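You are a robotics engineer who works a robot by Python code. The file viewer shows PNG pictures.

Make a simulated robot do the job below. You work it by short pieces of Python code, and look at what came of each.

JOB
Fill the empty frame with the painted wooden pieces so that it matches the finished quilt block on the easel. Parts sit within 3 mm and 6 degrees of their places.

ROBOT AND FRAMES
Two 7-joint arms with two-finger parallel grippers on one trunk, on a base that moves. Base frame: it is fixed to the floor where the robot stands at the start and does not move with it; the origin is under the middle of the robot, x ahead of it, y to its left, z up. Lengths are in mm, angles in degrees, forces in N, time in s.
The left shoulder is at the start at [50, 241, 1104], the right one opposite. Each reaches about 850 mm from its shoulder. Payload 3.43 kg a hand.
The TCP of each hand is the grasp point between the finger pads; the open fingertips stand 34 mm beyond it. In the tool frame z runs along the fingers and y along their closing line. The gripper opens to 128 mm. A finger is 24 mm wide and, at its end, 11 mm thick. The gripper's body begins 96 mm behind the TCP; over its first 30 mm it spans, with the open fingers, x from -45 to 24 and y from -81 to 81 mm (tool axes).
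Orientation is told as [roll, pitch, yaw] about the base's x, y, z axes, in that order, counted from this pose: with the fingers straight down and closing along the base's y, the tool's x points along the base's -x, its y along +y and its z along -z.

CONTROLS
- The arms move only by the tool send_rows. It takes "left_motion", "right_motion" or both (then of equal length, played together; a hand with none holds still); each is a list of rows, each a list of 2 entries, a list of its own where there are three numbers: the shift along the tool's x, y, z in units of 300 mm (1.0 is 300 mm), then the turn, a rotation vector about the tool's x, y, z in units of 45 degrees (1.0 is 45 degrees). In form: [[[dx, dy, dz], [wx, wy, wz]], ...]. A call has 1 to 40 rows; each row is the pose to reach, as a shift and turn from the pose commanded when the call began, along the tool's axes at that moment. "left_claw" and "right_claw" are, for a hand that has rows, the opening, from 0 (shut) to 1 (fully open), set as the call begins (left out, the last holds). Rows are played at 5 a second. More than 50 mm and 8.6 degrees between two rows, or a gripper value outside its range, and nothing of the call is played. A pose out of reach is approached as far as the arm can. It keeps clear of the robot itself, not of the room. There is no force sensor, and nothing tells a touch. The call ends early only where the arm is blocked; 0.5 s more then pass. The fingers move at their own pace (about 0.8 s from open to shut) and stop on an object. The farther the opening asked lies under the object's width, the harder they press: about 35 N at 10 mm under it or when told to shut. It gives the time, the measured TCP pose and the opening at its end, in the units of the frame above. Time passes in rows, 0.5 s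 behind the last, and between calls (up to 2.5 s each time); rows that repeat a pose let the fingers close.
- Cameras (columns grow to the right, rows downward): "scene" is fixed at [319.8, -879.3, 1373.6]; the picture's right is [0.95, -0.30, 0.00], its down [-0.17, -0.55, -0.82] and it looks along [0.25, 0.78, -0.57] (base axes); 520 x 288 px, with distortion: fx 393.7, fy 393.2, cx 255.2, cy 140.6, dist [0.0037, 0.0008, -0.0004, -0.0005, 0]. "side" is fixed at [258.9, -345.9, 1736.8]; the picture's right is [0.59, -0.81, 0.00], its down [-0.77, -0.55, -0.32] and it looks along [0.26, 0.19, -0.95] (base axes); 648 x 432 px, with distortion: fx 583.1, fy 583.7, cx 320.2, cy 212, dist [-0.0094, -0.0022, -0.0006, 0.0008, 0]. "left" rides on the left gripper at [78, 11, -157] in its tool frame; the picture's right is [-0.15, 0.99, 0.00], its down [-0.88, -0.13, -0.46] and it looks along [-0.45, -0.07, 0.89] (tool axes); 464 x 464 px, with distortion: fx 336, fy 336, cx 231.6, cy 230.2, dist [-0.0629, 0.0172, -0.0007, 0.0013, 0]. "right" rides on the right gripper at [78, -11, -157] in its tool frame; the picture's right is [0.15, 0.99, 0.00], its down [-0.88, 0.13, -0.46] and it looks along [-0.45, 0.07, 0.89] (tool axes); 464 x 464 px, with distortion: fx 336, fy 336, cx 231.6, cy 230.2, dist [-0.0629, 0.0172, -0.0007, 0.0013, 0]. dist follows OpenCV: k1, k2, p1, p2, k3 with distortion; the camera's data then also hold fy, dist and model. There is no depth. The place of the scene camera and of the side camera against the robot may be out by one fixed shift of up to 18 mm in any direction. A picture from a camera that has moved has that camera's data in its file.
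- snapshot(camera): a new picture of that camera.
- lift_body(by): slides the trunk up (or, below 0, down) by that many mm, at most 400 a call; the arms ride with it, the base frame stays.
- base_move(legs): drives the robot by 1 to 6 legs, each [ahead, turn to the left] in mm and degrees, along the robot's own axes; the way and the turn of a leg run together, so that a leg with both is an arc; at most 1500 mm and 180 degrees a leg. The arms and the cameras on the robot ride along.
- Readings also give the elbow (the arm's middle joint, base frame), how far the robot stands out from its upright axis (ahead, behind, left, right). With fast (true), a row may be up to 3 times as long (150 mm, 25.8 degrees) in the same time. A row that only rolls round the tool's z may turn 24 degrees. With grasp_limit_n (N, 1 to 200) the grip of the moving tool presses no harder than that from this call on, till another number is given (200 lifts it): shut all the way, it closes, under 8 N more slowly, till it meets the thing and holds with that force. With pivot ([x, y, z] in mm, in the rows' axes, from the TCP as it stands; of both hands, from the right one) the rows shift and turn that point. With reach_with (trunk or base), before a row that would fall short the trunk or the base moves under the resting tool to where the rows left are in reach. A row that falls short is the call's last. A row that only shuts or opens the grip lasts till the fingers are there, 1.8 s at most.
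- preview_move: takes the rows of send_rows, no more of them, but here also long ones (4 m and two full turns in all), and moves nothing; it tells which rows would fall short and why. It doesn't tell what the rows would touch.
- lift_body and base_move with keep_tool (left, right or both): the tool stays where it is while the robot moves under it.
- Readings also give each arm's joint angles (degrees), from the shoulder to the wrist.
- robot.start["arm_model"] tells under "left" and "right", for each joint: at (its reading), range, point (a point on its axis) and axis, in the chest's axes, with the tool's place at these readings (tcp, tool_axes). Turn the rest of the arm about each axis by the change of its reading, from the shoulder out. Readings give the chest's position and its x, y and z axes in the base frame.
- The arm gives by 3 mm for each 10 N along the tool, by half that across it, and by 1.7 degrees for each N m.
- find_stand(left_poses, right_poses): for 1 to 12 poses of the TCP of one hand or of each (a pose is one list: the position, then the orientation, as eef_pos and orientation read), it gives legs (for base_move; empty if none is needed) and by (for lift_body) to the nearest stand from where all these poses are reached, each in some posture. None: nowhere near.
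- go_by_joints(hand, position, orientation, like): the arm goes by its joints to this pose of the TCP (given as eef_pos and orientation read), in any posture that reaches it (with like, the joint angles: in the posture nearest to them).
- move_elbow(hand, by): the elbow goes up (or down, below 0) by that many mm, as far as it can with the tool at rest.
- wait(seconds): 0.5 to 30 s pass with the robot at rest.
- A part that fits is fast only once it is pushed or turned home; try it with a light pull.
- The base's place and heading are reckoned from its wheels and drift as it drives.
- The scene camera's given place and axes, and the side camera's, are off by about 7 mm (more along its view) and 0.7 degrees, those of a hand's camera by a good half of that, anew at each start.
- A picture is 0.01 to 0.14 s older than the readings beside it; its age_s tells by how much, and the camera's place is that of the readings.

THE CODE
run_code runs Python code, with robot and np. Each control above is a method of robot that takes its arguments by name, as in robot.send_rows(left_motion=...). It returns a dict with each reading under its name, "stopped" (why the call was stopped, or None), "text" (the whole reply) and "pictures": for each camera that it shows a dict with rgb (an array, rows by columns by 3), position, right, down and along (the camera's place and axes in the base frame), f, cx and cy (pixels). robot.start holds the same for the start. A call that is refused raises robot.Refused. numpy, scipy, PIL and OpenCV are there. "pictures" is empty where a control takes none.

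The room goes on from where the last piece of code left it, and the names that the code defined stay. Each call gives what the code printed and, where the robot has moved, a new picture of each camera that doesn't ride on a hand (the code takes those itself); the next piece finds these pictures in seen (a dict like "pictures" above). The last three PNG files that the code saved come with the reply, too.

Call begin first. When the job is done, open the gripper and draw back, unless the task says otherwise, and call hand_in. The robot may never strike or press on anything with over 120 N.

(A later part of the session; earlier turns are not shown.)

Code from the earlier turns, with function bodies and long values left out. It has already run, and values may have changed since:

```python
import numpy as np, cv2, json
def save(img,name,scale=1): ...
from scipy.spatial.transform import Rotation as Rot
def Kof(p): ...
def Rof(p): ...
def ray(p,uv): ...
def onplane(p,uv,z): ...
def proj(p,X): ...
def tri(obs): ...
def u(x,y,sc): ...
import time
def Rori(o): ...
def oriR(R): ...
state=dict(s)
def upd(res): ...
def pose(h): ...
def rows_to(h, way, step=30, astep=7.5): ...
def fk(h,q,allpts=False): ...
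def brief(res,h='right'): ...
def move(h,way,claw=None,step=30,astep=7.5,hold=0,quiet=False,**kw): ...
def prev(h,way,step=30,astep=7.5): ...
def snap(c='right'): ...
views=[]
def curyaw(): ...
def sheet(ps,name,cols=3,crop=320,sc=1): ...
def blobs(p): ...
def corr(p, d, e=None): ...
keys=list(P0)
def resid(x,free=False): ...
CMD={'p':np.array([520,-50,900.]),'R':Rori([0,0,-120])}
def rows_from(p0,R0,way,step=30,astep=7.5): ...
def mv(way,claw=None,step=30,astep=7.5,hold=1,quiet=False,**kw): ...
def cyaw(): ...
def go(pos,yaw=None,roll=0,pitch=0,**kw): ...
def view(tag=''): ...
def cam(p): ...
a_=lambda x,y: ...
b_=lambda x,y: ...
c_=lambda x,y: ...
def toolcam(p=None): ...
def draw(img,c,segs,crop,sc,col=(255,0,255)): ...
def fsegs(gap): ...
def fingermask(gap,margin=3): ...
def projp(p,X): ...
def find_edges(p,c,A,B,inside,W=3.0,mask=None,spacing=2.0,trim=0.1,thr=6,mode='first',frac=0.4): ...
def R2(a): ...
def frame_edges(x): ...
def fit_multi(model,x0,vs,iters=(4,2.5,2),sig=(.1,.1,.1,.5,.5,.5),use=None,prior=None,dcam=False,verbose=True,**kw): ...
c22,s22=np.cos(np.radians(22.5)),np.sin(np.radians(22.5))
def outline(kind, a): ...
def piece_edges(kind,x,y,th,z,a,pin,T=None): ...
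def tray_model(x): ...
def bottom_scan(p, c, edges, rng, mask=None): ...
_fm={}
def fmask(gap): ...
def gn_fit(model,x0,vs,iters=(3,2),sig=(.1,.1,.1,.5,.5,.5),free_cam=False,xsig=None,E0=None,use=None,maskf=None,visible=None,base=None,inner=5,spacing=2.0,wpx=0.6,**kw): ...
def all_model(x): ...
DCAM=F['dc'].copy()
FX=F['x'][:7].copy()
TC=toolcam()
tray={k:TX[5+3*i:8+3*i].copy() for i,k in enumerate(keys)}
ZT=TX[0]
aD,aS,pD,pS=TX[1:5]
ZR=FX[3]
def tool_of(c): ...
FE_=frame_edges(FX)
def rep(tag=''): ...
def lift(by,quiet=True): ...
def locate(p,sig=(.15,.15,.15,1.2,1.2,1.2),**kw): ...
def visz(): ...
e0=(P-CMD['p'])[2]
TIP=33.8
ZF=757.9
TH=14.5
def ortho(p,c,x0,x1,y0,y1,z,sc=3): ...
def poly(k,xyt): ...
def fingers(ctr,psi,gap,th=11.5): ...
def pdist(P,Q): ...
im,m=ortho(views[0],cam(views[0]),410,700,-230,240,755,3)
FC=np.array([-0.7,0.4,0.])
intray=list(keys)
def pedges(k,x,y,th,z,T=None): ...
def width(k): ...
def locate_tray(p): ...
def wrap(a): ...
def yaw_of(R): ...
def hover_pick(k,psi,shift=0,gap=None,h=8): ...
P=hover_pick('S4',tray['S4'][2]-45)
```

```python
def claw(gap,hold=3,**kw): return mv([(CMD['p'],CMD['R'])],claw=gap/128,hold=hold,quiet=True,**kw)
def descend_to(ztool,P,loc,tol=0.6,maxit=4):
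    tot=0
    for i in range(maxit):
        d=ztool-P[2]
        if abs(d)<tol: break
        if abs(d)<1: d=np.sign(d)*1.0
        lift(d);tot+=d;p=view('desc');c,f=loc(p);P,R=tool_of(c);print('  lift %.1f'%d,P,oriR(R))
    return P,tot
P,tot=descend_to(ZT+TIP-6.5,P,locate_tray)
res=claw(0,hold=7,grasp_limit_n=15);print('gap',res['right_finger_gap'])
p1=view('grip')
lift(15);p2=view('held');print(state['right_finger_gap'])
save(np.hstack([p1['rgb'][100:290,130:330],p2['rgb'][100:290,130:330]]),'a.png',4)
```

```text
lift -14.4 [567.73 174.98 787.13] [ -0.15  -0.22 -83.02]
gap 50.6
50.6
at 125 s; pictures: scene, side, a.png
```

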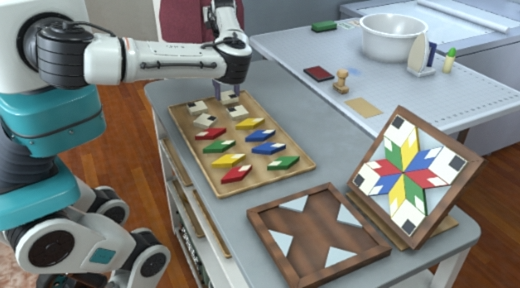

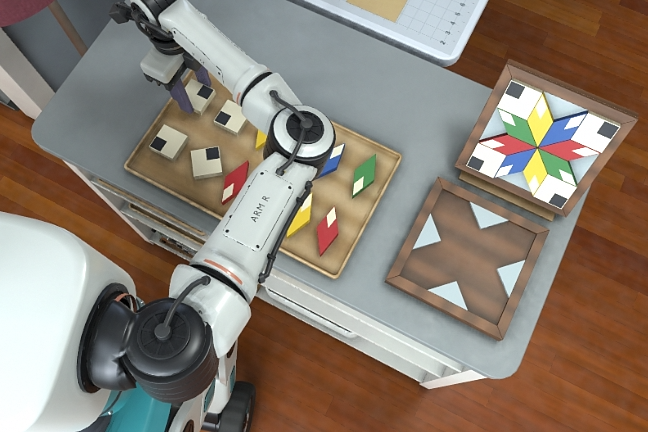

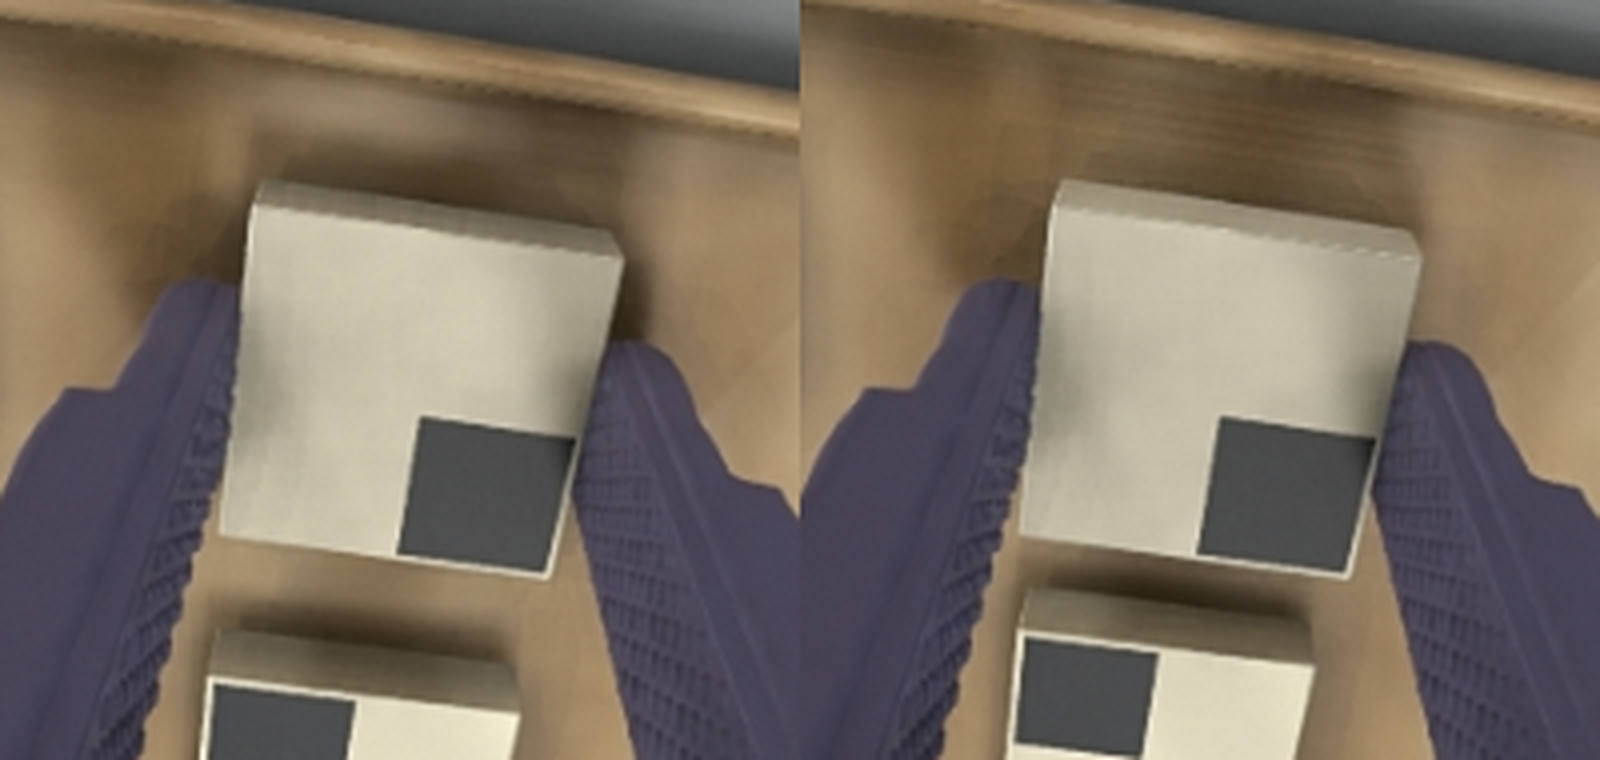

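```python
placed={}   # name -> [x,y,theta], in the coordinates in which the frame is FX
ZP=ZF+TH
HOLD={}
def Rz(a): return Rot.from_euler('z',a,degrees=True).as_matrix()
def set_hold(k,P,R):
    x=tray[k];HOLD.clear();HOLD.update(k=k,R=R.T@Rz(x[2]),t=R.T@(np.r_[x[:2],ZT]-P));HOLD['R0']=HOLD['R'].copy();HOLD['t0']=HOLD['t'].copy()
def hold_tf(d,R0,t0): return Rot.from_rotvec(np.radians(d[:3])).as_matrix()@R0,t0+d[3:6]
def fit_hold(p,xsig=(.7,.7,2,2,2,.5),iters=(3,2,1.5),store=True):
    k=HOLD['k']
    def model(d):
        R,t=hold_tf(d,HOLD['R0'],HOLD['t0']);return pedges(k,0,0,0,0,T=lambda v:R@v+t)
    q=dict(p)
    f=gn_fit(model,np.zeros(6),[p],iters=iters,sig=(1e-4,)*6,xsig=xsig,base=lambda p,d,e:corr(TC,e),maskf=lambda p,c:fmask0(p['gap']),spacing=1.5,inner=3,wpx=.4)
    if store: HOLD['R'],HOLD['t']=hold_tf(f['x'],HOLD['R0'],HOLD['t0'])
    return f
def fmask0(gap):
    k=('0',int(round(gap)))
    if k not in _fm:_fm[k]=fingermask(k[1]+1.5,0)
    return _fm[k]
def prism(k,R=None,t=None,xyt=None):
    V=outline(k[0],aS if k[0]=='S' else aD);V=np.r_[np.c_[V,np.zeros(4)],np.c_[V,np.full(4,-TH)]]
    if xyt is not None: R,t=Rz(xyt[2]),np.r_[xyt[:2],ZP]
    return V@R.T+t
def hullmask(c,V,dil=1):
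    m=np.zeros((464,464),np.uint8);uv=projp(c,V)
    cv2.fillConvexPoly(m,cv2.convexHull(np.round(uv*16).astype(np.int32)),1,shift=4)
    return (cv2.dilate(m,np.ones((2*dil+1,2*dil+1),np.uint8)) if dil else m)>0
def scene_mask(p,c):
    m=fmask(p['gap']).copy()
    if p.get('held') is not None: m|=hullmask(TC,p['held'],2)
    return m
def make_visible(nframe,poses):
    cache={}
    def vis(p,c,ei,X):
        if ei>=nframe: return np.ones(len(X),bool)
        key=(id(p),tuple(np.round(c['position'],2)))
        if key not in cache:
            m=np.zeros((464,464),bool)
            for k,x in poses.items(): m|=hullmask(c,prism(k,xyt=x),3)
            cache[key]=m
        uv=np.clip(np.round(proj(c,X)).astype(int),0,463);return ~cache[key][uv[:,1],uv[:,0]]
    return vis
# frame edges with the measured biases of each kind of edge taken out
def frame_edges2():
    E=[]
    for (A,B,I,kind) in frame_edges(FX):
        n=np.cross(B-A,[0,0,1.]);n/=np.linalg.norm(n)
        if n@(I-A)>0:n=-n
        o={'base':-.2,'in':-.22}.get(kind,0)*n
        E.append((A+o,B+o,I,kind))
    return E
FE_=frame_edges2()
def locate(p,sig=(.12,.12,.12,1.5,1.5,1.5),iters=(4,2.5,2),**kw):
    M=FE_+sum([pedges(k,*x,ZP) for k,x in placed.items()],[])
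    f=gn_fit(lambda x:M,[],[p],iters=iters,sig=sig,maskf=scene_mask,visible=make_visible(len(FE_),placed),inner=3,**kw)
    return corr(p,DCAM,f['E'][0]),f
def target(ang,kind,out=0,side=0):
    # nominal place of a piece whose painted corner points to ang (frame axes)
    a=52.05;r=(a*c22 if kind!='S' else a*(1+np.sqrt(.5)))+out
    th=FX[2]+ang;return np.r_[FX[:2]+R2(th)@[r,side],th]
def frame_obst():
    cx,cy,yw,z,h,ap,ho=FX;O={}
    for j in range(4):
        R=R2(yw+90*j);b=h-ap
        O['tri%d'%(90*j)]=np.array([[ap,0],[h,-b],[h,b]])@R.T+[cx,cy]
        O['rim%d'%(90*j)]=np.array([[h,-ho],[ho,-ho],[ho,ho],[h,ho]])@R.T+[cx,cy]
    return O
def sep(P,Q):
    # signed separation of two convex polygons (largest over the edge normals), with the direction from Q to P
    best=(-1e9,None)
    for A_,B_,sg in((P,Q,-1),(Q,P,1)):
        for i in range(len(A_)):
            e=A_[(i+1)%len(A_)]-A_[i];n=np.array([e[1],-e[0]])/np.linalg.norm(e)
            if n@(A_.mean(0)-A_[i])>0:n=-n
            d=((B_-A_[i])@n).min()
            if d>best[0]:best=(d,n*sg)
    return best
def gaps(Pg,skip=None,lim=4):
    O=frame_obst();O.update({k:poly(k,x) for k,x in placed.items() if k!=skip})
    return {k:round(float(sep(Pg,Q)[0]),2) for k,Q in O.items() if sep(Pg,Q)[0]<lim}
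def look(tag='place',refit=True):
    p=view(tag);k=HOLD['k']
    fh=fit_hold(p) if refit else None
    p['held']=prism(k,HOLD['R'],HOLD['t'])
    c,f=locate(p);P,R=tool_of(c)
    Rw=R@HOLD['R'];tw=P+R@HOLD['t'];V=prism(k,Rw,tw);bot=V[4:]
    xyt=np.r_[bot.mean(0)[:2],np.degrees(np.arctan2(Rw[1,0],Rw[0,0]))]
    tilt=np.degrees(np.cross(Rw[:,2],[0,0,1.]))
    return dict(p=p,c=c,f=f,fh=fh,P=P,R=R,V=V,xyt=xyt,zb=bot[:,2],tilt=tilt,tipz=(P+R@[0,0,TIP])[2],gaps=gaps(bot[:,:2]))
def show(L,name='a.png',crop=(70,20,400,310),sc=4):
    segs=[e[:2] for e in FE_]+[e[:2] for k,x in placed.items() for e in pedges(k,*x,ZP)]
    if 'V' in L: V=L['V'];segs+=[(V[i],V[(i+1)%4]) for i in range(4)]
    save(draw(L['p']['rgb'],L['c'],segs,crop,sc),name)
def tell(L,T=None):
    e='' if T is None else 'err %s'%(np.r_[R2(-T[2])@(L['xyt'][:2]-T[:2]),wrap(L['xyt'][2]-T[2])])
    print(e,'zb-floor %.1f..%.1f tip-floor %.1f'%(L['zb'].min()-ZF,L['zb'].max()-ZF,L['tipz']-ZF),'tilt',L['tilt'][:2],L['gaps'],'hold',L['fh']['x'] if L['fh'] else '','mad %.2f n %d'%(L['f']['mad'],len(L['f']['r'])))
def tool_for(T,zb):
    # tool pose that puts the held piece level at T with its underside at zb
    Rw=Rz(T[2]);R=Rw@HOLD['R'].T;return np.r_[T[:2],zb+TH]-R@HOLD['t'],R
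def near_yaw(R,psi): return psi+wrap(yaw_of(R)-psi)
set_hold('S4',P,Rori([-0.15,-0.22,-83.02]));intray.remove('S4')
for p in(p1,p2):
    f=fit_hold(p);print(f['x'],f['sd'][:6],f['mad'],HOLD['t'])
T=target(315,'S');print(T,gaps(poly('S',T)))
Pt,Rt_=tool_for(T,ZR+25);psi=near_yaw(Rt_,-83)
go([*CMD['p'][:2],845],step=20)
go([Pt[0],Pt[1],845],psi,step=25)
go(Pt,psi,step=15)
L=look();tell(L,T);show(L)
```

```text
[-0.3   0.21  0.19  0.12 -0.18  0.06] [0.45 0.26 0.14 0.1  0.05 0.26] 0.13585129483790875 [-0.53  0.06 27.64]
[-0.25  0.24  0.08 -0.17 -0.22  0.55] [0.46 0.28 0.15 0.11 0.05 0.28] 0.20486193464333793 [-0.82  0.03 28.14]
[ 671.53 -449.94  322.21] {'tri0': 0.49, 'rim0': 0.28, 'tri270': 0.49, 'rim270': 0.28}
t 125.8 cmd [568.24 176.54 845.  ] yaw -82.7 err [-1.54 -0.74 -0.1 ] [-0.21  0.07 -0.26] gap 50.6 q [79.6, 17.7, -75.8, 78.2, -102.1, 98.8, -14.2] 
t 131.4 cmd [ 671.57 -448.88  845.  ] yaw -83.1 err [ 0.63  1.48 -0.4 ] [-0.01  0.1   0.17] gap 50.6 q [65.7, 85.8, -64.9, 62.6, -91.9, 90.2, -96.1] 
t 132.0 cmd [ 671.57 -448.88  831.1 ] yaw -83.1 err [ 1.03 -0.42 -2.4 ] [-0.02  0.2   0.07] gap 50.6 q [64.1, 85.2, -65.7, 61.6, -91.1, 87.9, -96.6] 
err [1.86 0.4  0.09] zb-floor 29.2..30.1 tip-floor 37.8 tilt [-0.43  0.54] {'tri0': 1.4, 'rim0': -1.36, 'tri270': 2.05, 'rim270': -0.79} hold [-0.59 -0.01  0.09  0.31 -0.23 -0.16] mad 0.14 n 412
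at 132 s; pictures: scene, side, a.png
```

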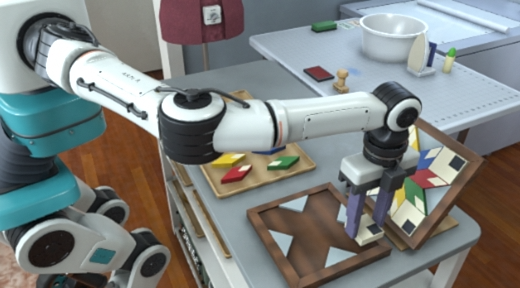

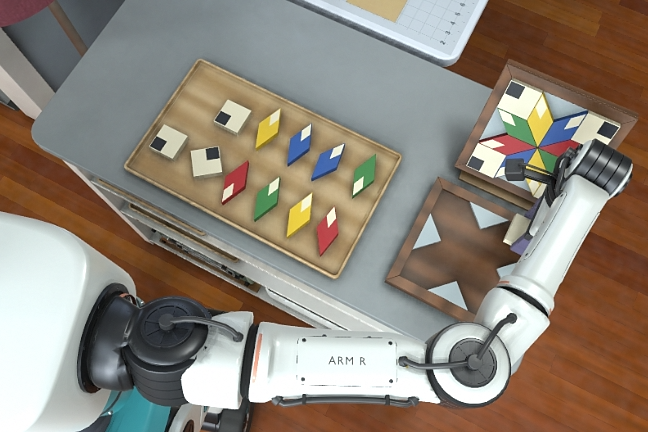

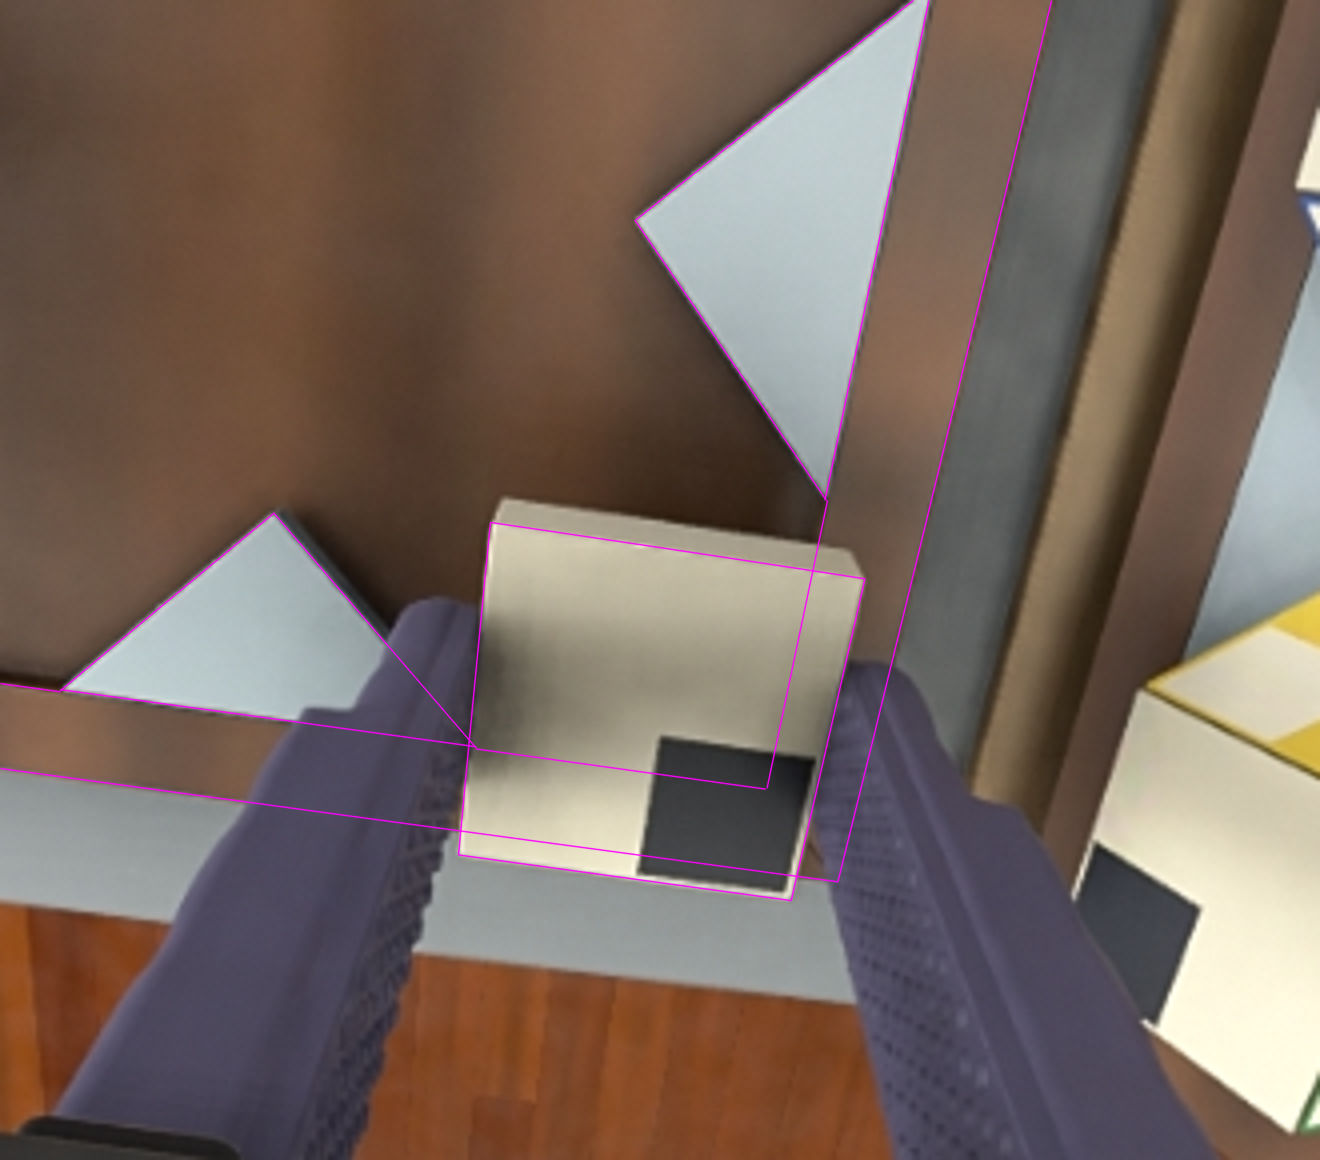

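```python
_fit_hold0=fit_hold
def fit_hold(p,xsig=(.25,.25,2,2,2,.2),iters=(3,2,1.5),store=True): return _fit_hold0(p,xsig,iters,store)
rng=np.random.default_rng(0)
def align(T,zb,tol=(.5,.2,.25),ztol=(-1.0,1.5),maxit=14,ok=None,L=None,tiltfix=2,quiet=False):
    last=None
    for it in range(maxit):
        if L is None or it>0: L=look()
        if not quiet: tell(L,T)
        e=T[:2]-L['xyt'][:2];el=R2(-T[2])@e;ey=wrap(T[2]-L['xyt'][2]);ez=zb-L['zb'].min()
        good=(abs(el[0])<tol[0] and abs(el[1])<tol[1] and abs(ey)<tol[2]) if ok is None else ok(L)
        zok=-ztol[1]<ez<-ztol[0]
        if good and zok: return L,True
        if it==maxit-1: break
        g=1.0 if np.linalg.norm(e)>1.5 else rng.uniform(.4,.8)
        rv=np.array([0,0,ey*(1 if abs(ey)>.5 else .7)])
        if it<tiltfix and np.linalg.norm(L['tilt'][:2])>.45: rv[:2]=L['tilt'][:2]*.6
        dR=Rot.from_rotvec(np.radians(rv)).as_matrix();piv=CMD['p']+CMD['R']@(HOLD['t']+[0,0,TH])
        d=np.r_[g*e,ez if abs(ez)>1.5 else .4*ez]
        if it>3: d[:2]+=rng.normal(0,.12,2)
        mv([(piv+dR@(CMD['p']-piv)+d,dR@CMD['R'])],quiet=True,step=10)
    return L,False
T=target(315,'S',out=-0.9)
t0=time.time()
L,okk=align(T,ZR+8,tol=(1,1,.5),ztol=(-2,2),maxit=3)
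L,okk=align(T,ZR+2.5,tol=(.6,.2,.3),L=L);print(okk,time.time()-t0);show(L)
```

```text
err [2.72 0.31 0.01] zb-floor 29.3..29.8 tip-floor 37.8 tilt [-0.38  0.07] {'tri0': 1.47, 'rim0': -1.23, 'tri270': 1.92, 'rim270': -0.78} hold [-0.12 -0.    0.18  0.28 -0.2  -0.05] mad 0.13 n 412
err [-2.42 -1.86 -0.04] zb-floor 14.0..14.4 tip-floor 22.4 tilt [-0.4   0.03] {'tri0': 2.35, 'rim0': 3.93, 'tri270': -1.37, 'rim270': 1.3} hold [-0.1  -0.01  0.21  0.24 -0.2  -0.07] mad 0.15 n 434
err [-0.12  0.35  0.04] zb-floor 13.7..14.1 tip-floor 22.1 tilt [-0.37 -0.03] {'tri0': 0.14, 'rim0': 0.74, 'tri270': 0.84, 'rim270': 1.23} hold [-0.1  -0.02  0.21  0.24 -0.19 -0.08] mad 0.15 n 433
err [-0.12  0.35  0.04] zb-floor 13.7..14.1 tip-floor 22.1 tilt [-0.37 -0.03] {'tri0': 0.14, 'rim0': 0.74, 'tri270': 0.84, 'rim270': 1.23} hold [-0.1  -0.02  0.21  0.24 -0.19 -0.08] mad 0.15 n 433
err [ 0.45 -0.46 -0.  ] zb-floor 8.5..9.0 tip-floor 16.9 tilt [-0.45  0.07] {'tri0': 0.95, 'rim0': 0.93, 'tri270': 0.03, 'rim270': 0.28} hold [-0.1   0.01  0.21  0.23 -0.19 -0.07] mad 0.14 n 433
err [ 0.48 -0.48  0.  ] zb-floor 8.2..8.7 tip-floor 16.7 tilt [-0.42  0.04] {'tri0': 0.97, 'rim0': 0.92, 'tri270': 0.01, 'rim270': 0.24} hold [-0.1   0.    0.21  0.24 -0.19 -0.07] mad 0.14 n 432
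err [ 0.45 -0.46  0.  ] zb-floor 8.3..8.7 tip-floor 16.7 tilt [-0.41  0.03] {'tri0': 0.95, 'rim0': 0.92, 'tri270': 0.03, 'rim270': 0.28} hold [-0.1   0.    0.21  0.24 -0.19 -0.07] mad 0.14 n 432
err [-0.39 -0.86 -0.02] zb-floor 8.1..8.5 tip-floor 16.5 tilt [-0.4   0.02] {'tri0': 1.35, 'rim0': 1.79, 'tri270': -0.37, 'rim270': 0.58} hold [-0.1  -0.01  0.22  0.24 -0.19 -0.08] mad 0.15 n 435
err [-0.44  0.46 -0.02] zb-floor 7.9..8.3 tip-floor 16.3 tilt [-0.41 -0.02] {'tri0': 0.03, 'rim0': 0.9, 'tri270': 0.95, 'rim270': 1.54} hold [-0.1  -0.    0.22  0.24 -0.19 -0.08] mad 0.14 n 425
err [ 0.89 -0.34 -0.04] zb-floor 7.7..8.1 tip-floor 16.1 tilt [-0.45 -0.04] {'tri0': 0.83, 'rim0': 0.51, 'tri270': 0.15, 'rim270': 0.04} hold [-0.1   0.    0.2   0.24 -0.19 -0.08] mad 0.15 n 429
err [0.78 0.03 0.01] zb-floor 7.8..8.2 tip-floor 16.2 tilt [-0.45 -0.01] {'tri0': 0.46, 'rim0': 0.35, 'tri270': 0.52, 'rim270': 0.38} hold [-0.1   0.01  0.2   0.23 -0.19 -0.07] mad 0.14 n 430
err [-0.3  -0.14  0.01] zb-floor 8.6..9.0 tip-floor 17.0 tilt [-0.43  0.02] {'tri0': 0.63, 'rim0': 1.22, 'tri270': 0.35, 'rim270': 1.03} hold [-0.09  0.    0.21  0.24 -0.19 -0.08] mad 0.16 n 429
True 33.4817841053009
at 138 s; pictures: scene, side, a.png
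```

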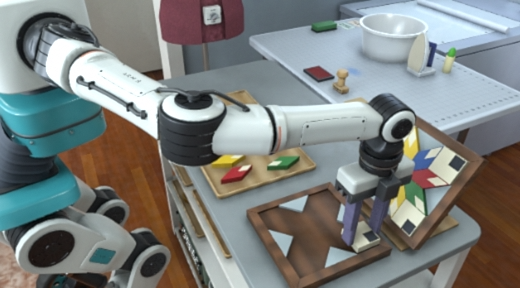

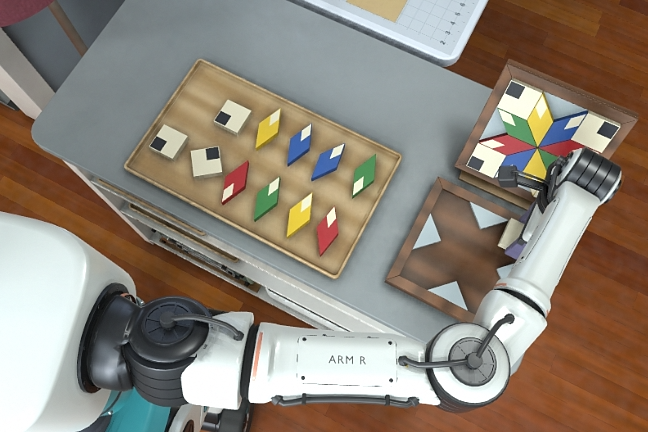

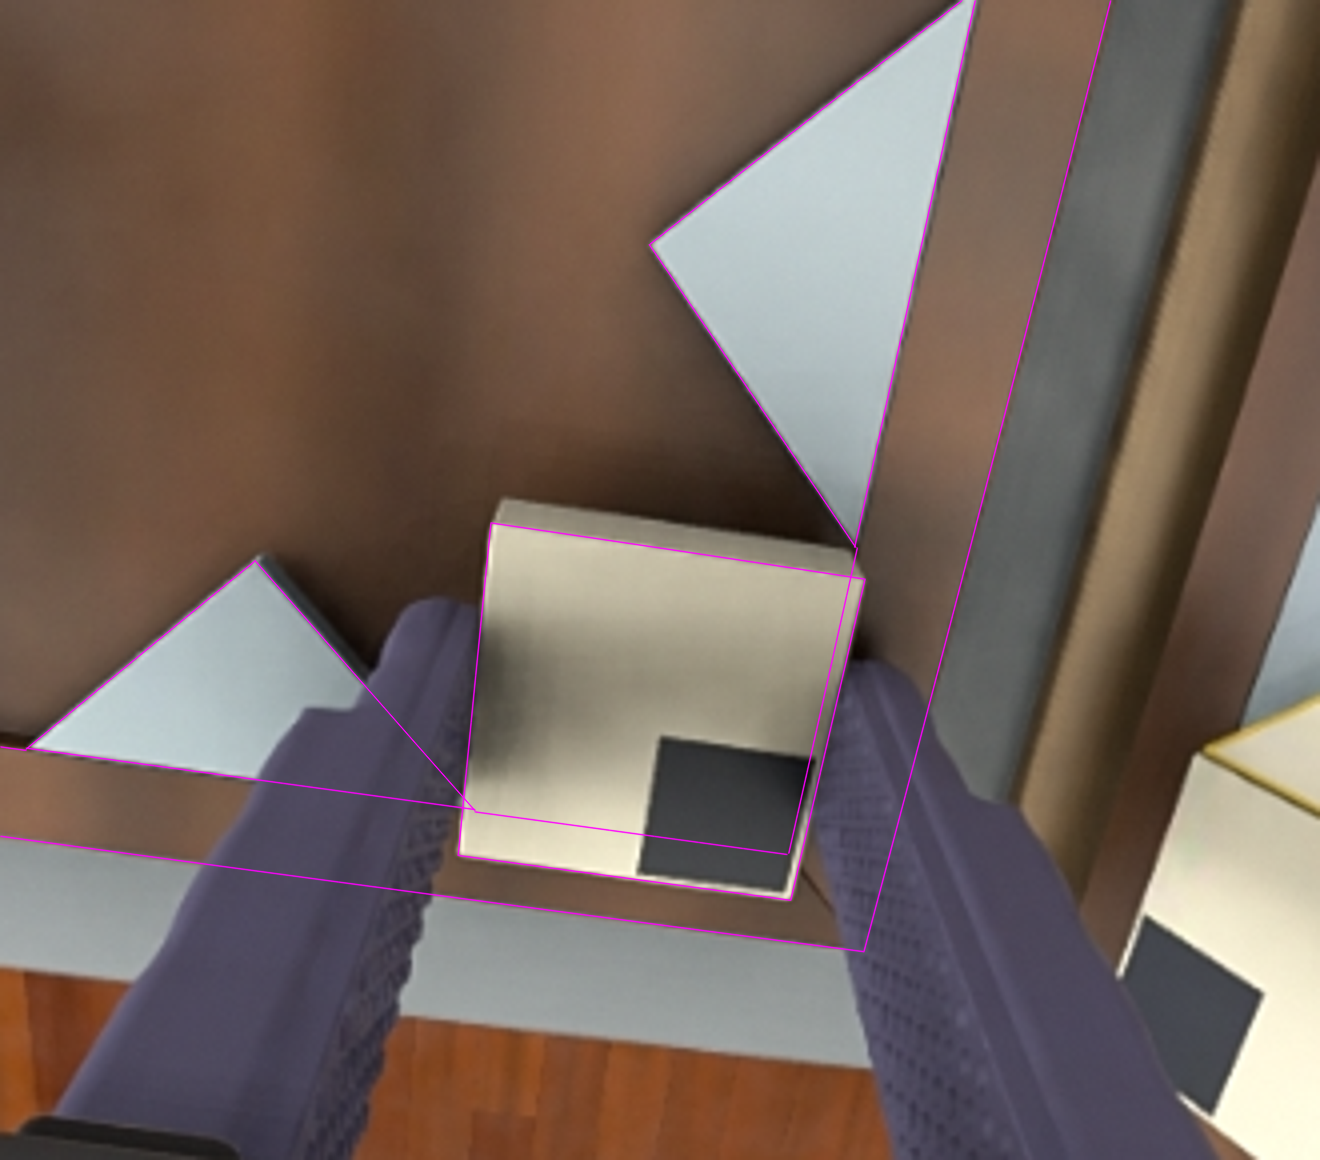

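```python
for d in (-4.5,-2.7):
    z0=L['zb'].mean();lift(d);L=look();tell(L,T);print('moved',L['zb'].mean()-z0)
    if L['zb'].mean()-z0>d+1: break
show(L)
```

```text
err [-0.22 -0.21  0.02] zb-floor 4.1..4.6 tip-floor 12.6 tilt [-0.43  0.01] {'tri0': 0.7, 'rim0': 1.22, 'tri270': 0.28, 'rim270': 0.92} hold [-0.11 -0.    0.19  0.23 -0.18 -0.05] mad 0.15 n 425
moved -4.480730225645516
err [-0.18 -0.13  0.01] zb-floor 1.3..1.8 tip-floor 9.8 tilt [-0.47  0.03] {'tri0': 0.62, 'rim0': 1.13, 'tri270': 0.36, 'rim270': 0.95} hold [-0.11  0.    0.2   0.22 -0.18 -0.06] mad 0.15 n 421
moved -2.8244604540761884
at 139 s; pictures: scene, side, a.png
```

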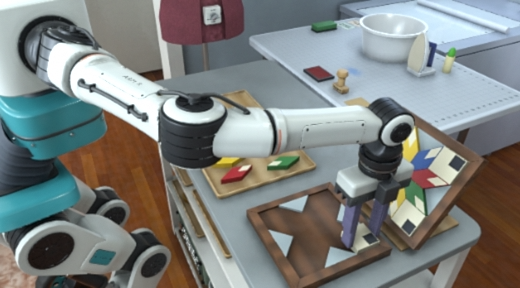

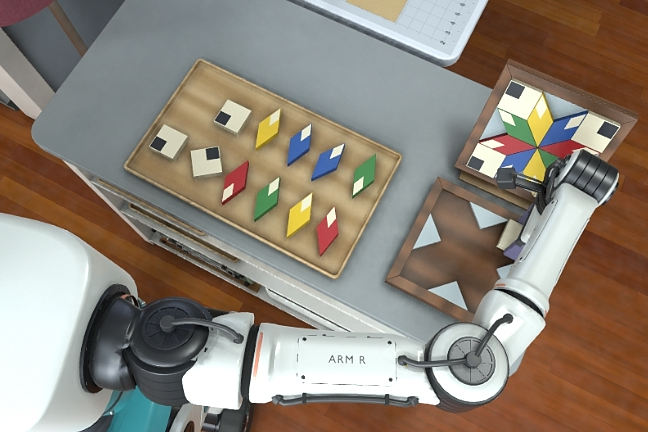

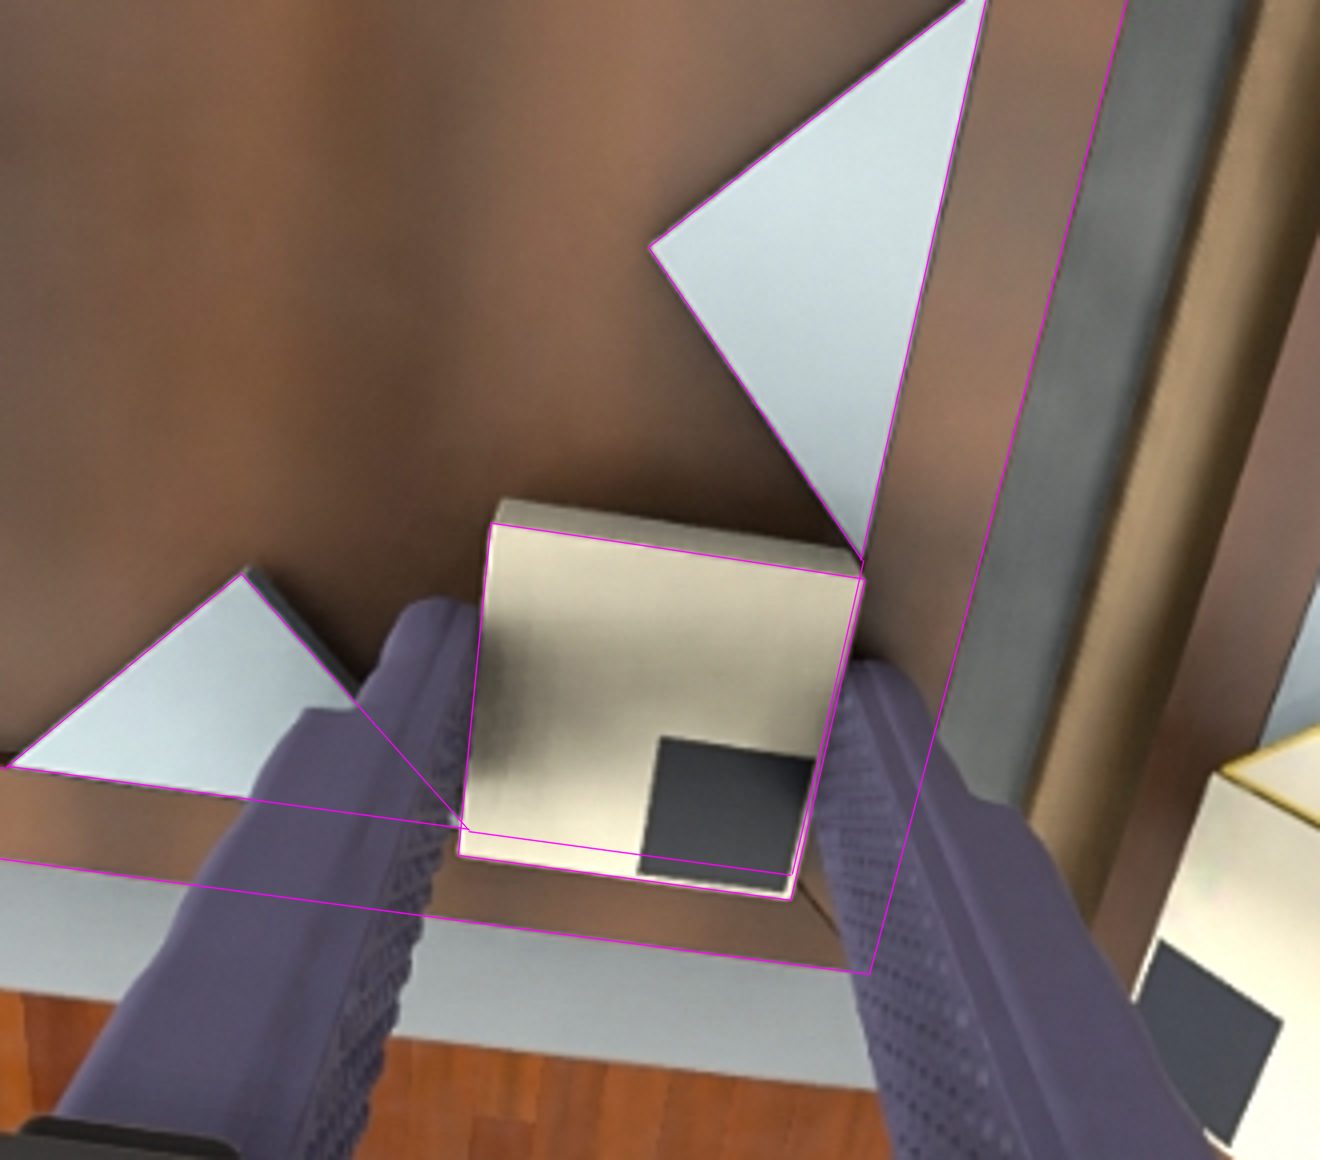

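```python
T=target(315,'S',out=0.3)
def frame_drift(L): return L['c']['position']-cam(L['p'])['position']
for i in range(6):
    e=T[:2]-L['xyt'][:2]
    if max(L['gaps']['rim0'],L['gaps']['rim270'])<0.15: break
    d=e/np.linalg.norm(e)*min(0.8,max(.5,np.linalg.norm(e)))
    mv([(CMD['p']+np.r_[d,0],CMD['R'])],quiet=True);L=look();tell(L,T);print('   drift',frame_drift(L))
show(L)
```

```text
err [-0.36 -0.01 -0.05] zb-floor 1.0..1.5 tip-floor 9.5 tilt [-0.46 -0.  ] {'tri0': 0.5, 'rim0': 0.31, 'tri270': 0.48, 'rim270': 0.29} hold [-0.1   0.    0.22  0.22 -0.19 -0.06] mad 0.15 n 418
   drift [ 0.05 -0.03  0.32]
err [-0.2  -0.08  0.02] zb-floor 0.2..0.8 tip-floor 8.7 tilt [-0.49  0.06] {'tri0': 0.57, 'rim0': 0.26, 'tri270': 0.43, 'rim270': 0.15} hold [-0.1   0.    0.23  0.23 -0.19 -0.07] mad 0.15 n 423
   drift [-0.31 -0.7  -0.34]
err [0.04 0.15 0.08] zb-floor 0.6..1.3 tip-floor 9.2 tilt [-0.57 -0.29] {'tri0': 0.51, 'rim0': -0.1, 'tri270': 0.79, 'rim270': 0.12} hold [-0.1   0.01  0.23  0.23 -0.2  -0.07] mad 0.14 n 420
   drift [ 0.46  0.23 -0.67]
at 141 s; pictures: scene, side, a.png
```

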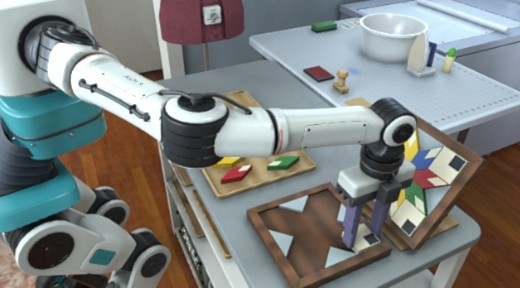

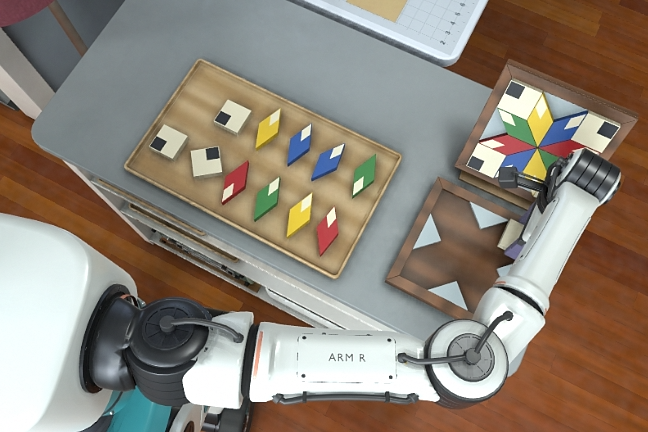

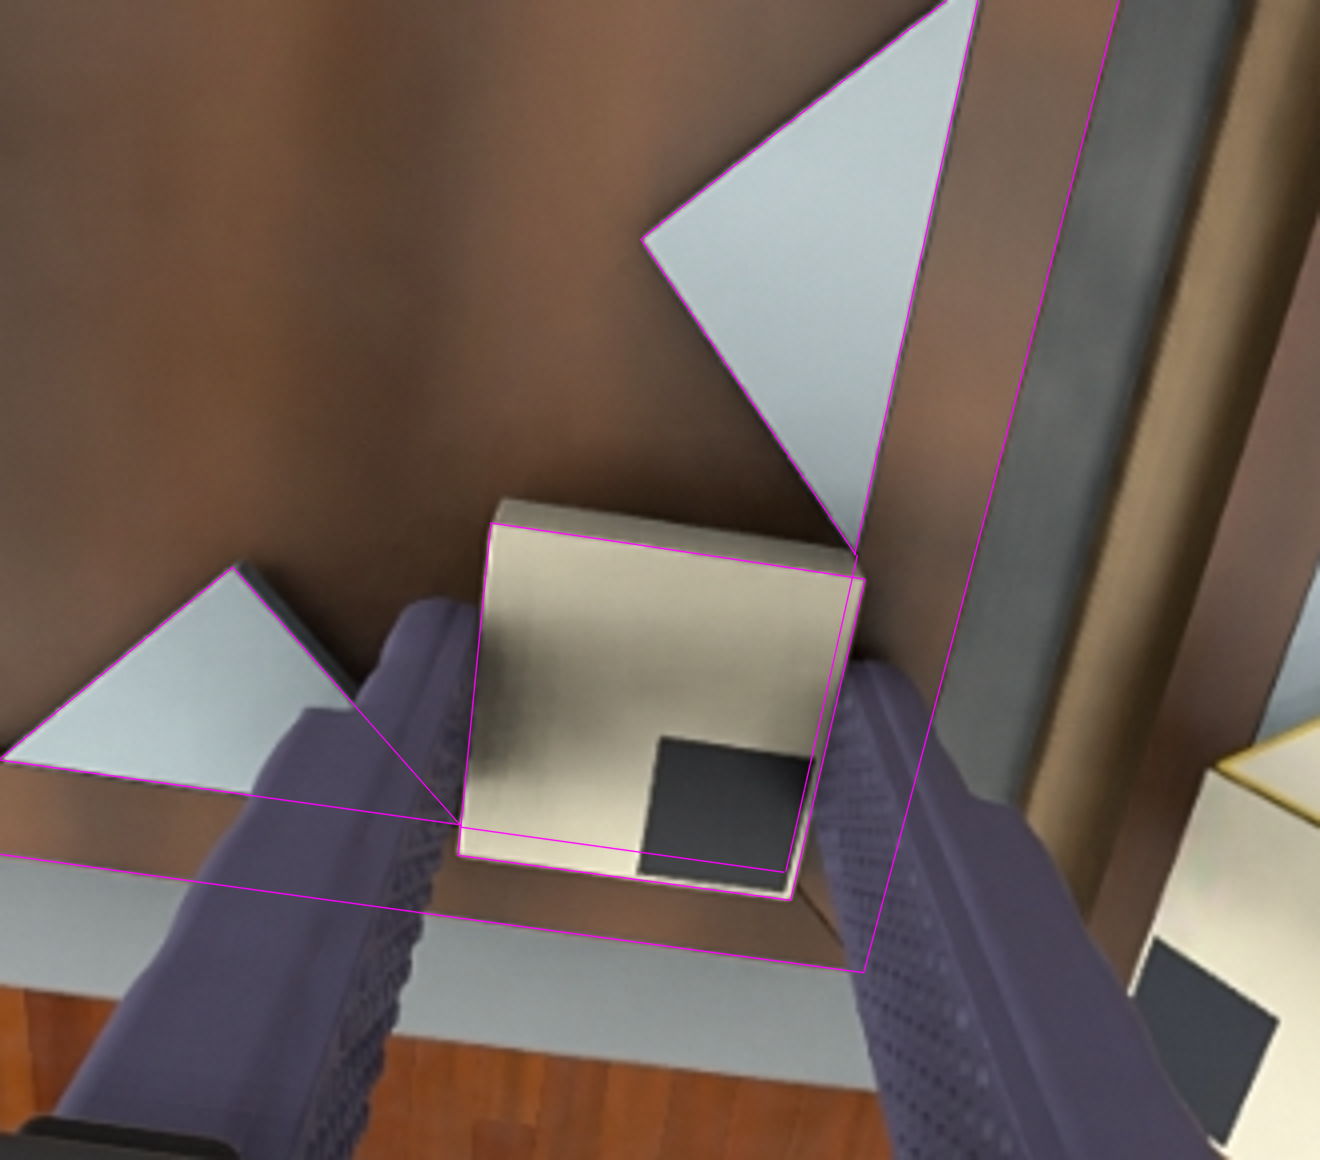

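```python
def refit(ps,names=None,free_z=False,xs=(1.5,1.5,2),iters=(3,2,1.5)):
    names=names or list(placed)
    x0=np.r_[np.concatenate([placed[k] for k in names]),np.zeros(len(names))];n=len(names)
    def model(x):
        E=list(FE_)
        for k in placed:
            if k in names: i=names.index(k);E+=pedges(k,*x[3*i:3*i+3],ZP+x[3*n+i])
            else: E+=pedges(k,*placed[k],ZP)
        return E
    f=gn_fit(model,x0,ps,iters=iters,sig=(.12,.12,.12,1.5,1.5,1.5),xsig=np.r_[np.tile(xs,n),np.full(n,3 if free_z else .01)],maskf=scene_mask,visible=make_visible(len(FE_),placed),inner=3)
    for i,k in enumerate(names): placed[k]=f['x'][3*i:3*i+3].copy()
    f['dz']=dict(zip(names,f['x'][3*n:]))
    return f
ANG={}
def report(names=None):
    for k in names or placed:
        T=target(ANG[k],k[0]);x=placed[k];e=R2(-T[2])@(x[:2]-T[:2])
        print(k,ANG[k],'off',e,'= %.2f mm, %.2f deg'%(np.linalg.norm(e),wrap(x[2]-T[2])),gaps(poly(k,x),skip=k,lim=2.5))
def release(L,ang,down=None,up=20,opening=5):
    k=HOLD['k']
    if down: lift(-down);L=look();tell(L)
    claw(width(k)+opening,hold=4);placed[k]=L['xyt'].copy();ANG[k]=ang;HOLD.clear()
    p0=view('released');lift(up);p=view('placed')
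    f=refit([p0,p],[k],free_z=True);print('dz',f['dz'],'mad %.2f'%f['mad'],'gap',state['right_finger_gap']);report([k])
    show(dict(p=p,c=corr(p,DCAM,f['E'][1])));return f
f=release(L,315,down=1.0)
print(state['chest position'])
```

```text
zb-floor 0.6..1.2 tip-floor 9.1 tilt [-0.54 -0.2 ] {'tri0': 0.51, 'rim0': -0.09, 'tri270': 0.79, 'rim270': 0.12} hold [-0.09  0.    0.23  0.23 -0.21 -0.07] mad 0.15 n 420
dz {'S4': np.float64(0.13093495427890864)} mad 0.15 gap 56.6
S4 315 off [0.25 0.01] = 0.25 mm, -0.01 deg {'tri0': 0.58, 'rim0': 0.1, 'tri270': 0.59, 'rim270': 0.11}
[63.1, 29.0, 1102.1]
at 144 s; pictures: scene, side, a.png
```

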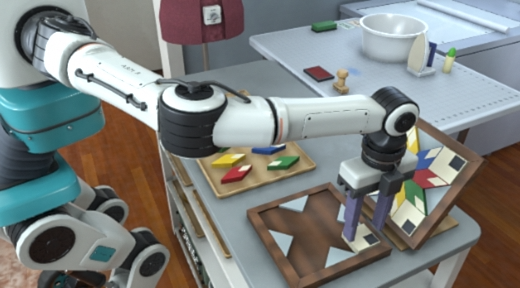

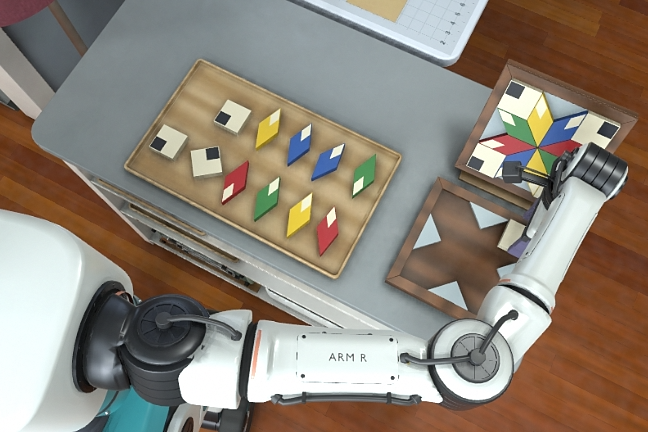

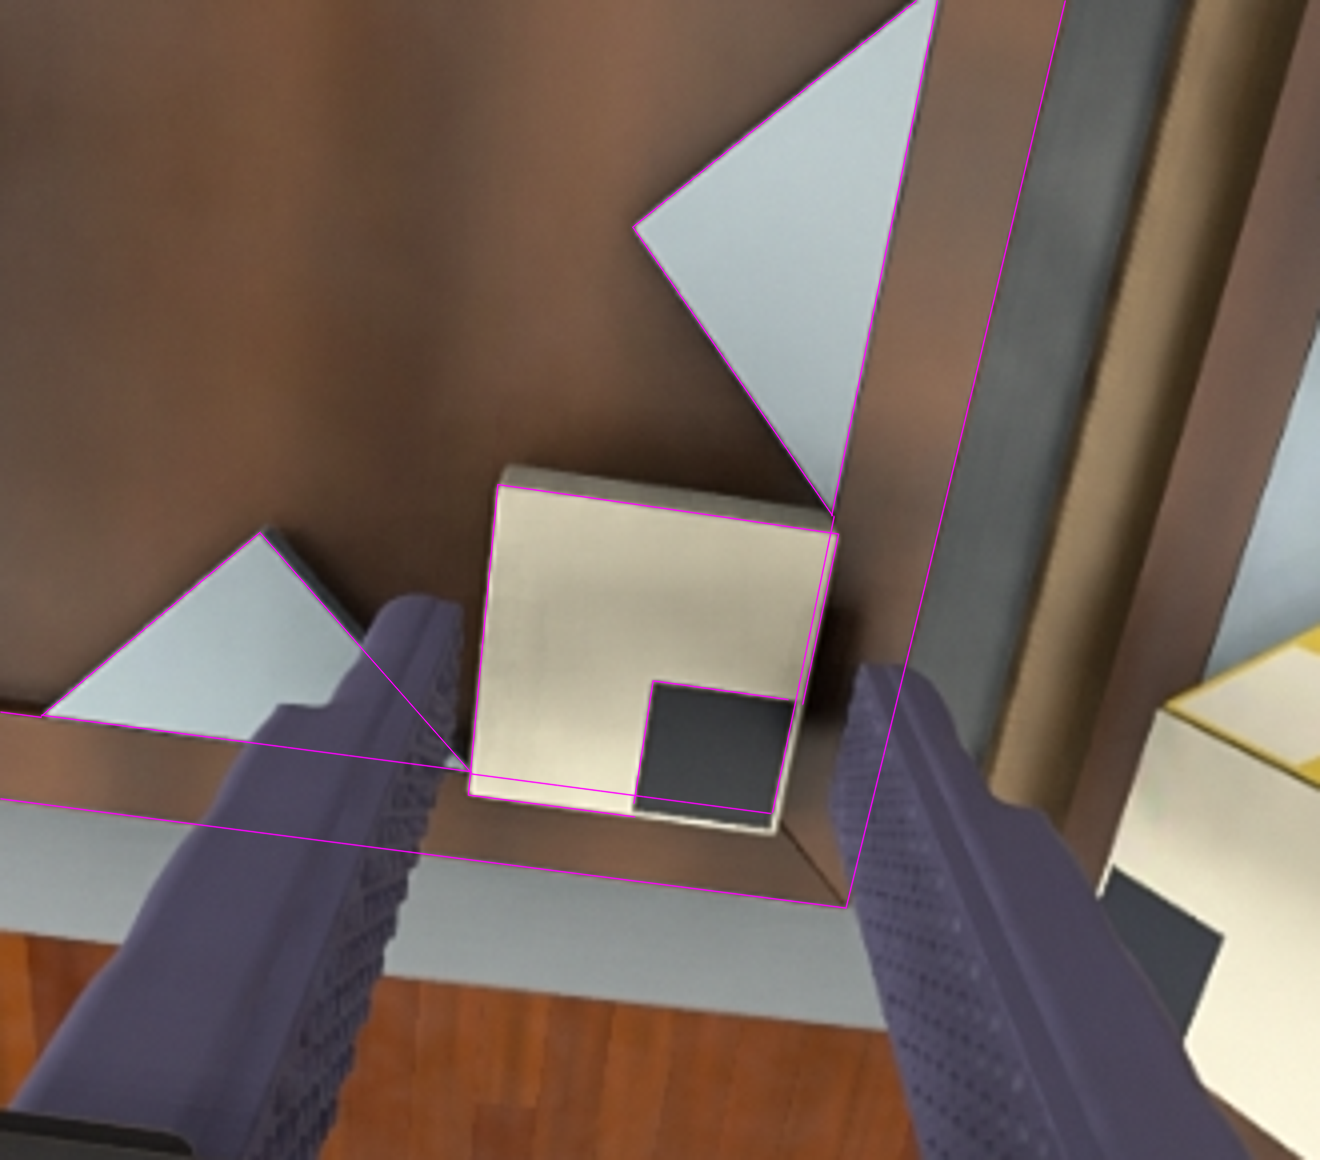

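```python
def hover_pick(k,psi,shift=0,gap=None,h=8):
    x=tray[k];R=Rori([0,0,psi]);gap=gap or width(k)+9
    tgt=np.r_[x[:2],ZT+TIP+h]+R@np.array([shift,0,0])-R@FC
    if CMD['p'][2]<845: go([*CMD['p'][:2],850],quiet=True,hold=0)
    go([tgt[0],tgt[1],850],psi,claw=gap/128,quiet=True,hold=0)
    go(tgt+[0,0,3],psi,step=15,quiet=True)
    for it in range(8):
        p=view('pick');c,f=locate_tray(p);P,Rv=tool_of(c)
        tip=P+Rv@[0,0,TIP];e=np.r_[(tgt-tip)[:2],tgt[2]-P[2]];er=Rot.from_matrix(R@Rv.T).as_rotvec(degrees=True)
        print('err',e,er,'mad %.2f n %d'%(f['mad'],len(f['r'])),'q7',state['right_joint angles'][6])
        if np.linalg.norm(e[:2])<0.8 and abs(er[:2]).max()<0.4 and abs(er[2])<.5 and abs(e[2])<4.5: break
        if it==7: assert np.linalg.norm(e[:2])<1.3;break
        g=1 if it==0 else .6
        mv([(CMD['p']+g*e,Rot.from_rotvec(np.radians(er*g)).as_matrix()@CMD['R'])],quiet=True)
    assert f['mad']<.35
    return P
def pick(k,psi,depth=6.5,shift=0,force=15,gap=None):
    P=hover_pick(k,psi,shift,gap)
    tot=0
    for i in range(4):
        d=ZT+TIP-depth-P[2]
        if abs(d)<0.55: break
        if abs(d)<1: d=np.sign(d)*1.0
        lift(d);tot+=d;p=view('desc');c,f=locate_tray(p);P,R=tool_of(c);print('  lift %.1f'%d,'depth %.2f'%(ZT+TIP-P[2]),oriR(R))
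        assert abs(ZT+TIP-depth-P[2])<2
    res=claw(0,hold=7,grasp_limit_n=force);print('gap',res['right_finger_gap'])
    assert abs(res['right_finger_gap']-width(k))<2.5
    set_hold(k,P,R);intray.remove(k);HOLD['psi']=psi
    p1=view('grip');lift(1102-state['chest position'][2] if 1102-state['chest position'][2]>10 else 10);p2=view('held')
    for p in (p1,p2): f=fit_hold(p);print('hold',f['x'],'mad %.2f'%f['mad'],HOLD['t'])
    save(np.hstack([p1['rgb'][90:290,120:340],p2['rgb'][90:290,120:340]]),'h.png',3)
def carry(T,psi,zb):
    Pt,Rt_=tool_for(T,zb);psi=near_yaw(Rt_,psi)
    go([*CMD['p'][:2],850],step=20,quiet=True,hold=0)
    go([Pt[0],Pt[1],850],psi,step=25,astep=6.5,quiet=True,hold=0)
    go(Pt,psi,step=15)
    L=look();tell(L,T);return L
pick('S2',tray['S2'][2]-225)
T=target(135,'S',out=-0.6)
L=carry(T,-83,ZR+10)
L,okk=align(T,ZR+2.5,tol=(.5,.2,.3),L=L,maxit=20);print(okk);show(L)
```

```text
err [-0.78  0.94 -2.99] [-0.2  -0.04  0.01] mad 0.21 n 193 q7 3.1
err [-0.35  0.69  0.36] [ 0.24 -0.2   0.  ] mad 0.20 n 192 q7 3.0
  lift -14.1 depth 6.48 [ -0.12  -0.27 -82.78]
gap 50.7
hold [ 0.29  0.12 -0.08 -0.09 -0.26  0.04] mad 0.26 [ 0.02  0.14 27.36]
hold [ 0.33  0.18 -0.   -0.15 -0.28  0.09] mad 0.31 [-0.04  0.12 27.41]
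t 162.6 cmd [ 531.31 -341.19  815.38] yaw -82.7 err [-1.31 -0.11 -0.18] [-0.03  0.2  -0.17] gap 50.7 q [60.7, 107.9, -76.9, 113.7, -88.0, 73.1, -66.2] 
err [ 1.8   1.85 -0.13] zb-floor 14.8..15.2 tip-floor 23.0 tilt [-0.08 -0.39] {'tri90': 2.5, 'rim90': 0.68, 'tri180': 0.01, 'rim180': -1.93} hold [ 0.21 -0.03 -0.13 -0.01 -0.26 -0.02] mad 0.17 n 464
err [ 1.8   1.85 -0.13] zb-floor 14.8..15.2 tip-floor 23.0 tilt [-0.08 -0.39] {'tri90': 2.5, 'rim90': 0.68, 'tri180': 0.01, 'rim180': -1.93} hold [ 0.21 -0.03 -0.13 -0.01 -0.26 -0.02] mad 0.17 n 464
err [-1.04 -0.49 -0.13] zb-floor 8.2..8.8 tip-floor 16.5 tilt [-0.13 -0.47] {'tri90': -0.0, 'rim90': 1.04, 'tri180': 0.98, 'rim180': 1.73} hold [ 0.24 -0.01 -0.15 -0.03 -0.26 -0.02] mad 0.13 n 412
err [-0.35 -0.48 -0.12] zb-floor 8.0..8.5 tip-floor 16.3 tilt [-0.11 -0.44] {'tri90': 0.0, 'rim90': 0.55, 'tri180': 0.97, 'rim180': 1.24} hold [ 0.23 -0.02 -0.16 -0.02 -0.25 -0.03] mad 0.13 n 409
err [-0.32 -0.24 -0.15] zb-floor 7.9..8.5 tip-floor 16.2 tilt [-0.16 -0.49] {'tri90': 0.25, 'rim90': 0.7, 'tri180': 0.73, 'rim180': 1.04} hold [ 0.23  0.02 -0.15 -0.04 -0.25 -0.01] mad 0.13 n 411
err [-1.37 -0.71  0.41] zb-floor 8.0..8.1 tip-floor 16.1 tilt [0.08 0.07] {'tri90': -0.22, 'rim90': 0.99, 'tri180': 1.2, 'rim180': 1.99} hold [ 0.21 -0.04 -0.21 -0.03 -0.23 -0.01] mad 0.14 n 410
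err [-0.43  0.09 -0.16] zb-floor 8.8..9.0 tip-floor 16.9 tilt [ 0.1  -0.02] {'tri90': 0.58, 'rim90': 1.01, 'tri180': 0.4, 'rim180': 0.88} hold [ 0.24 -0.07 -0.15 -0.01 -0.26 -0.04] mad 0.13 n 416
True
at 165 s; pictures: scene, side, h.png, a.png
```

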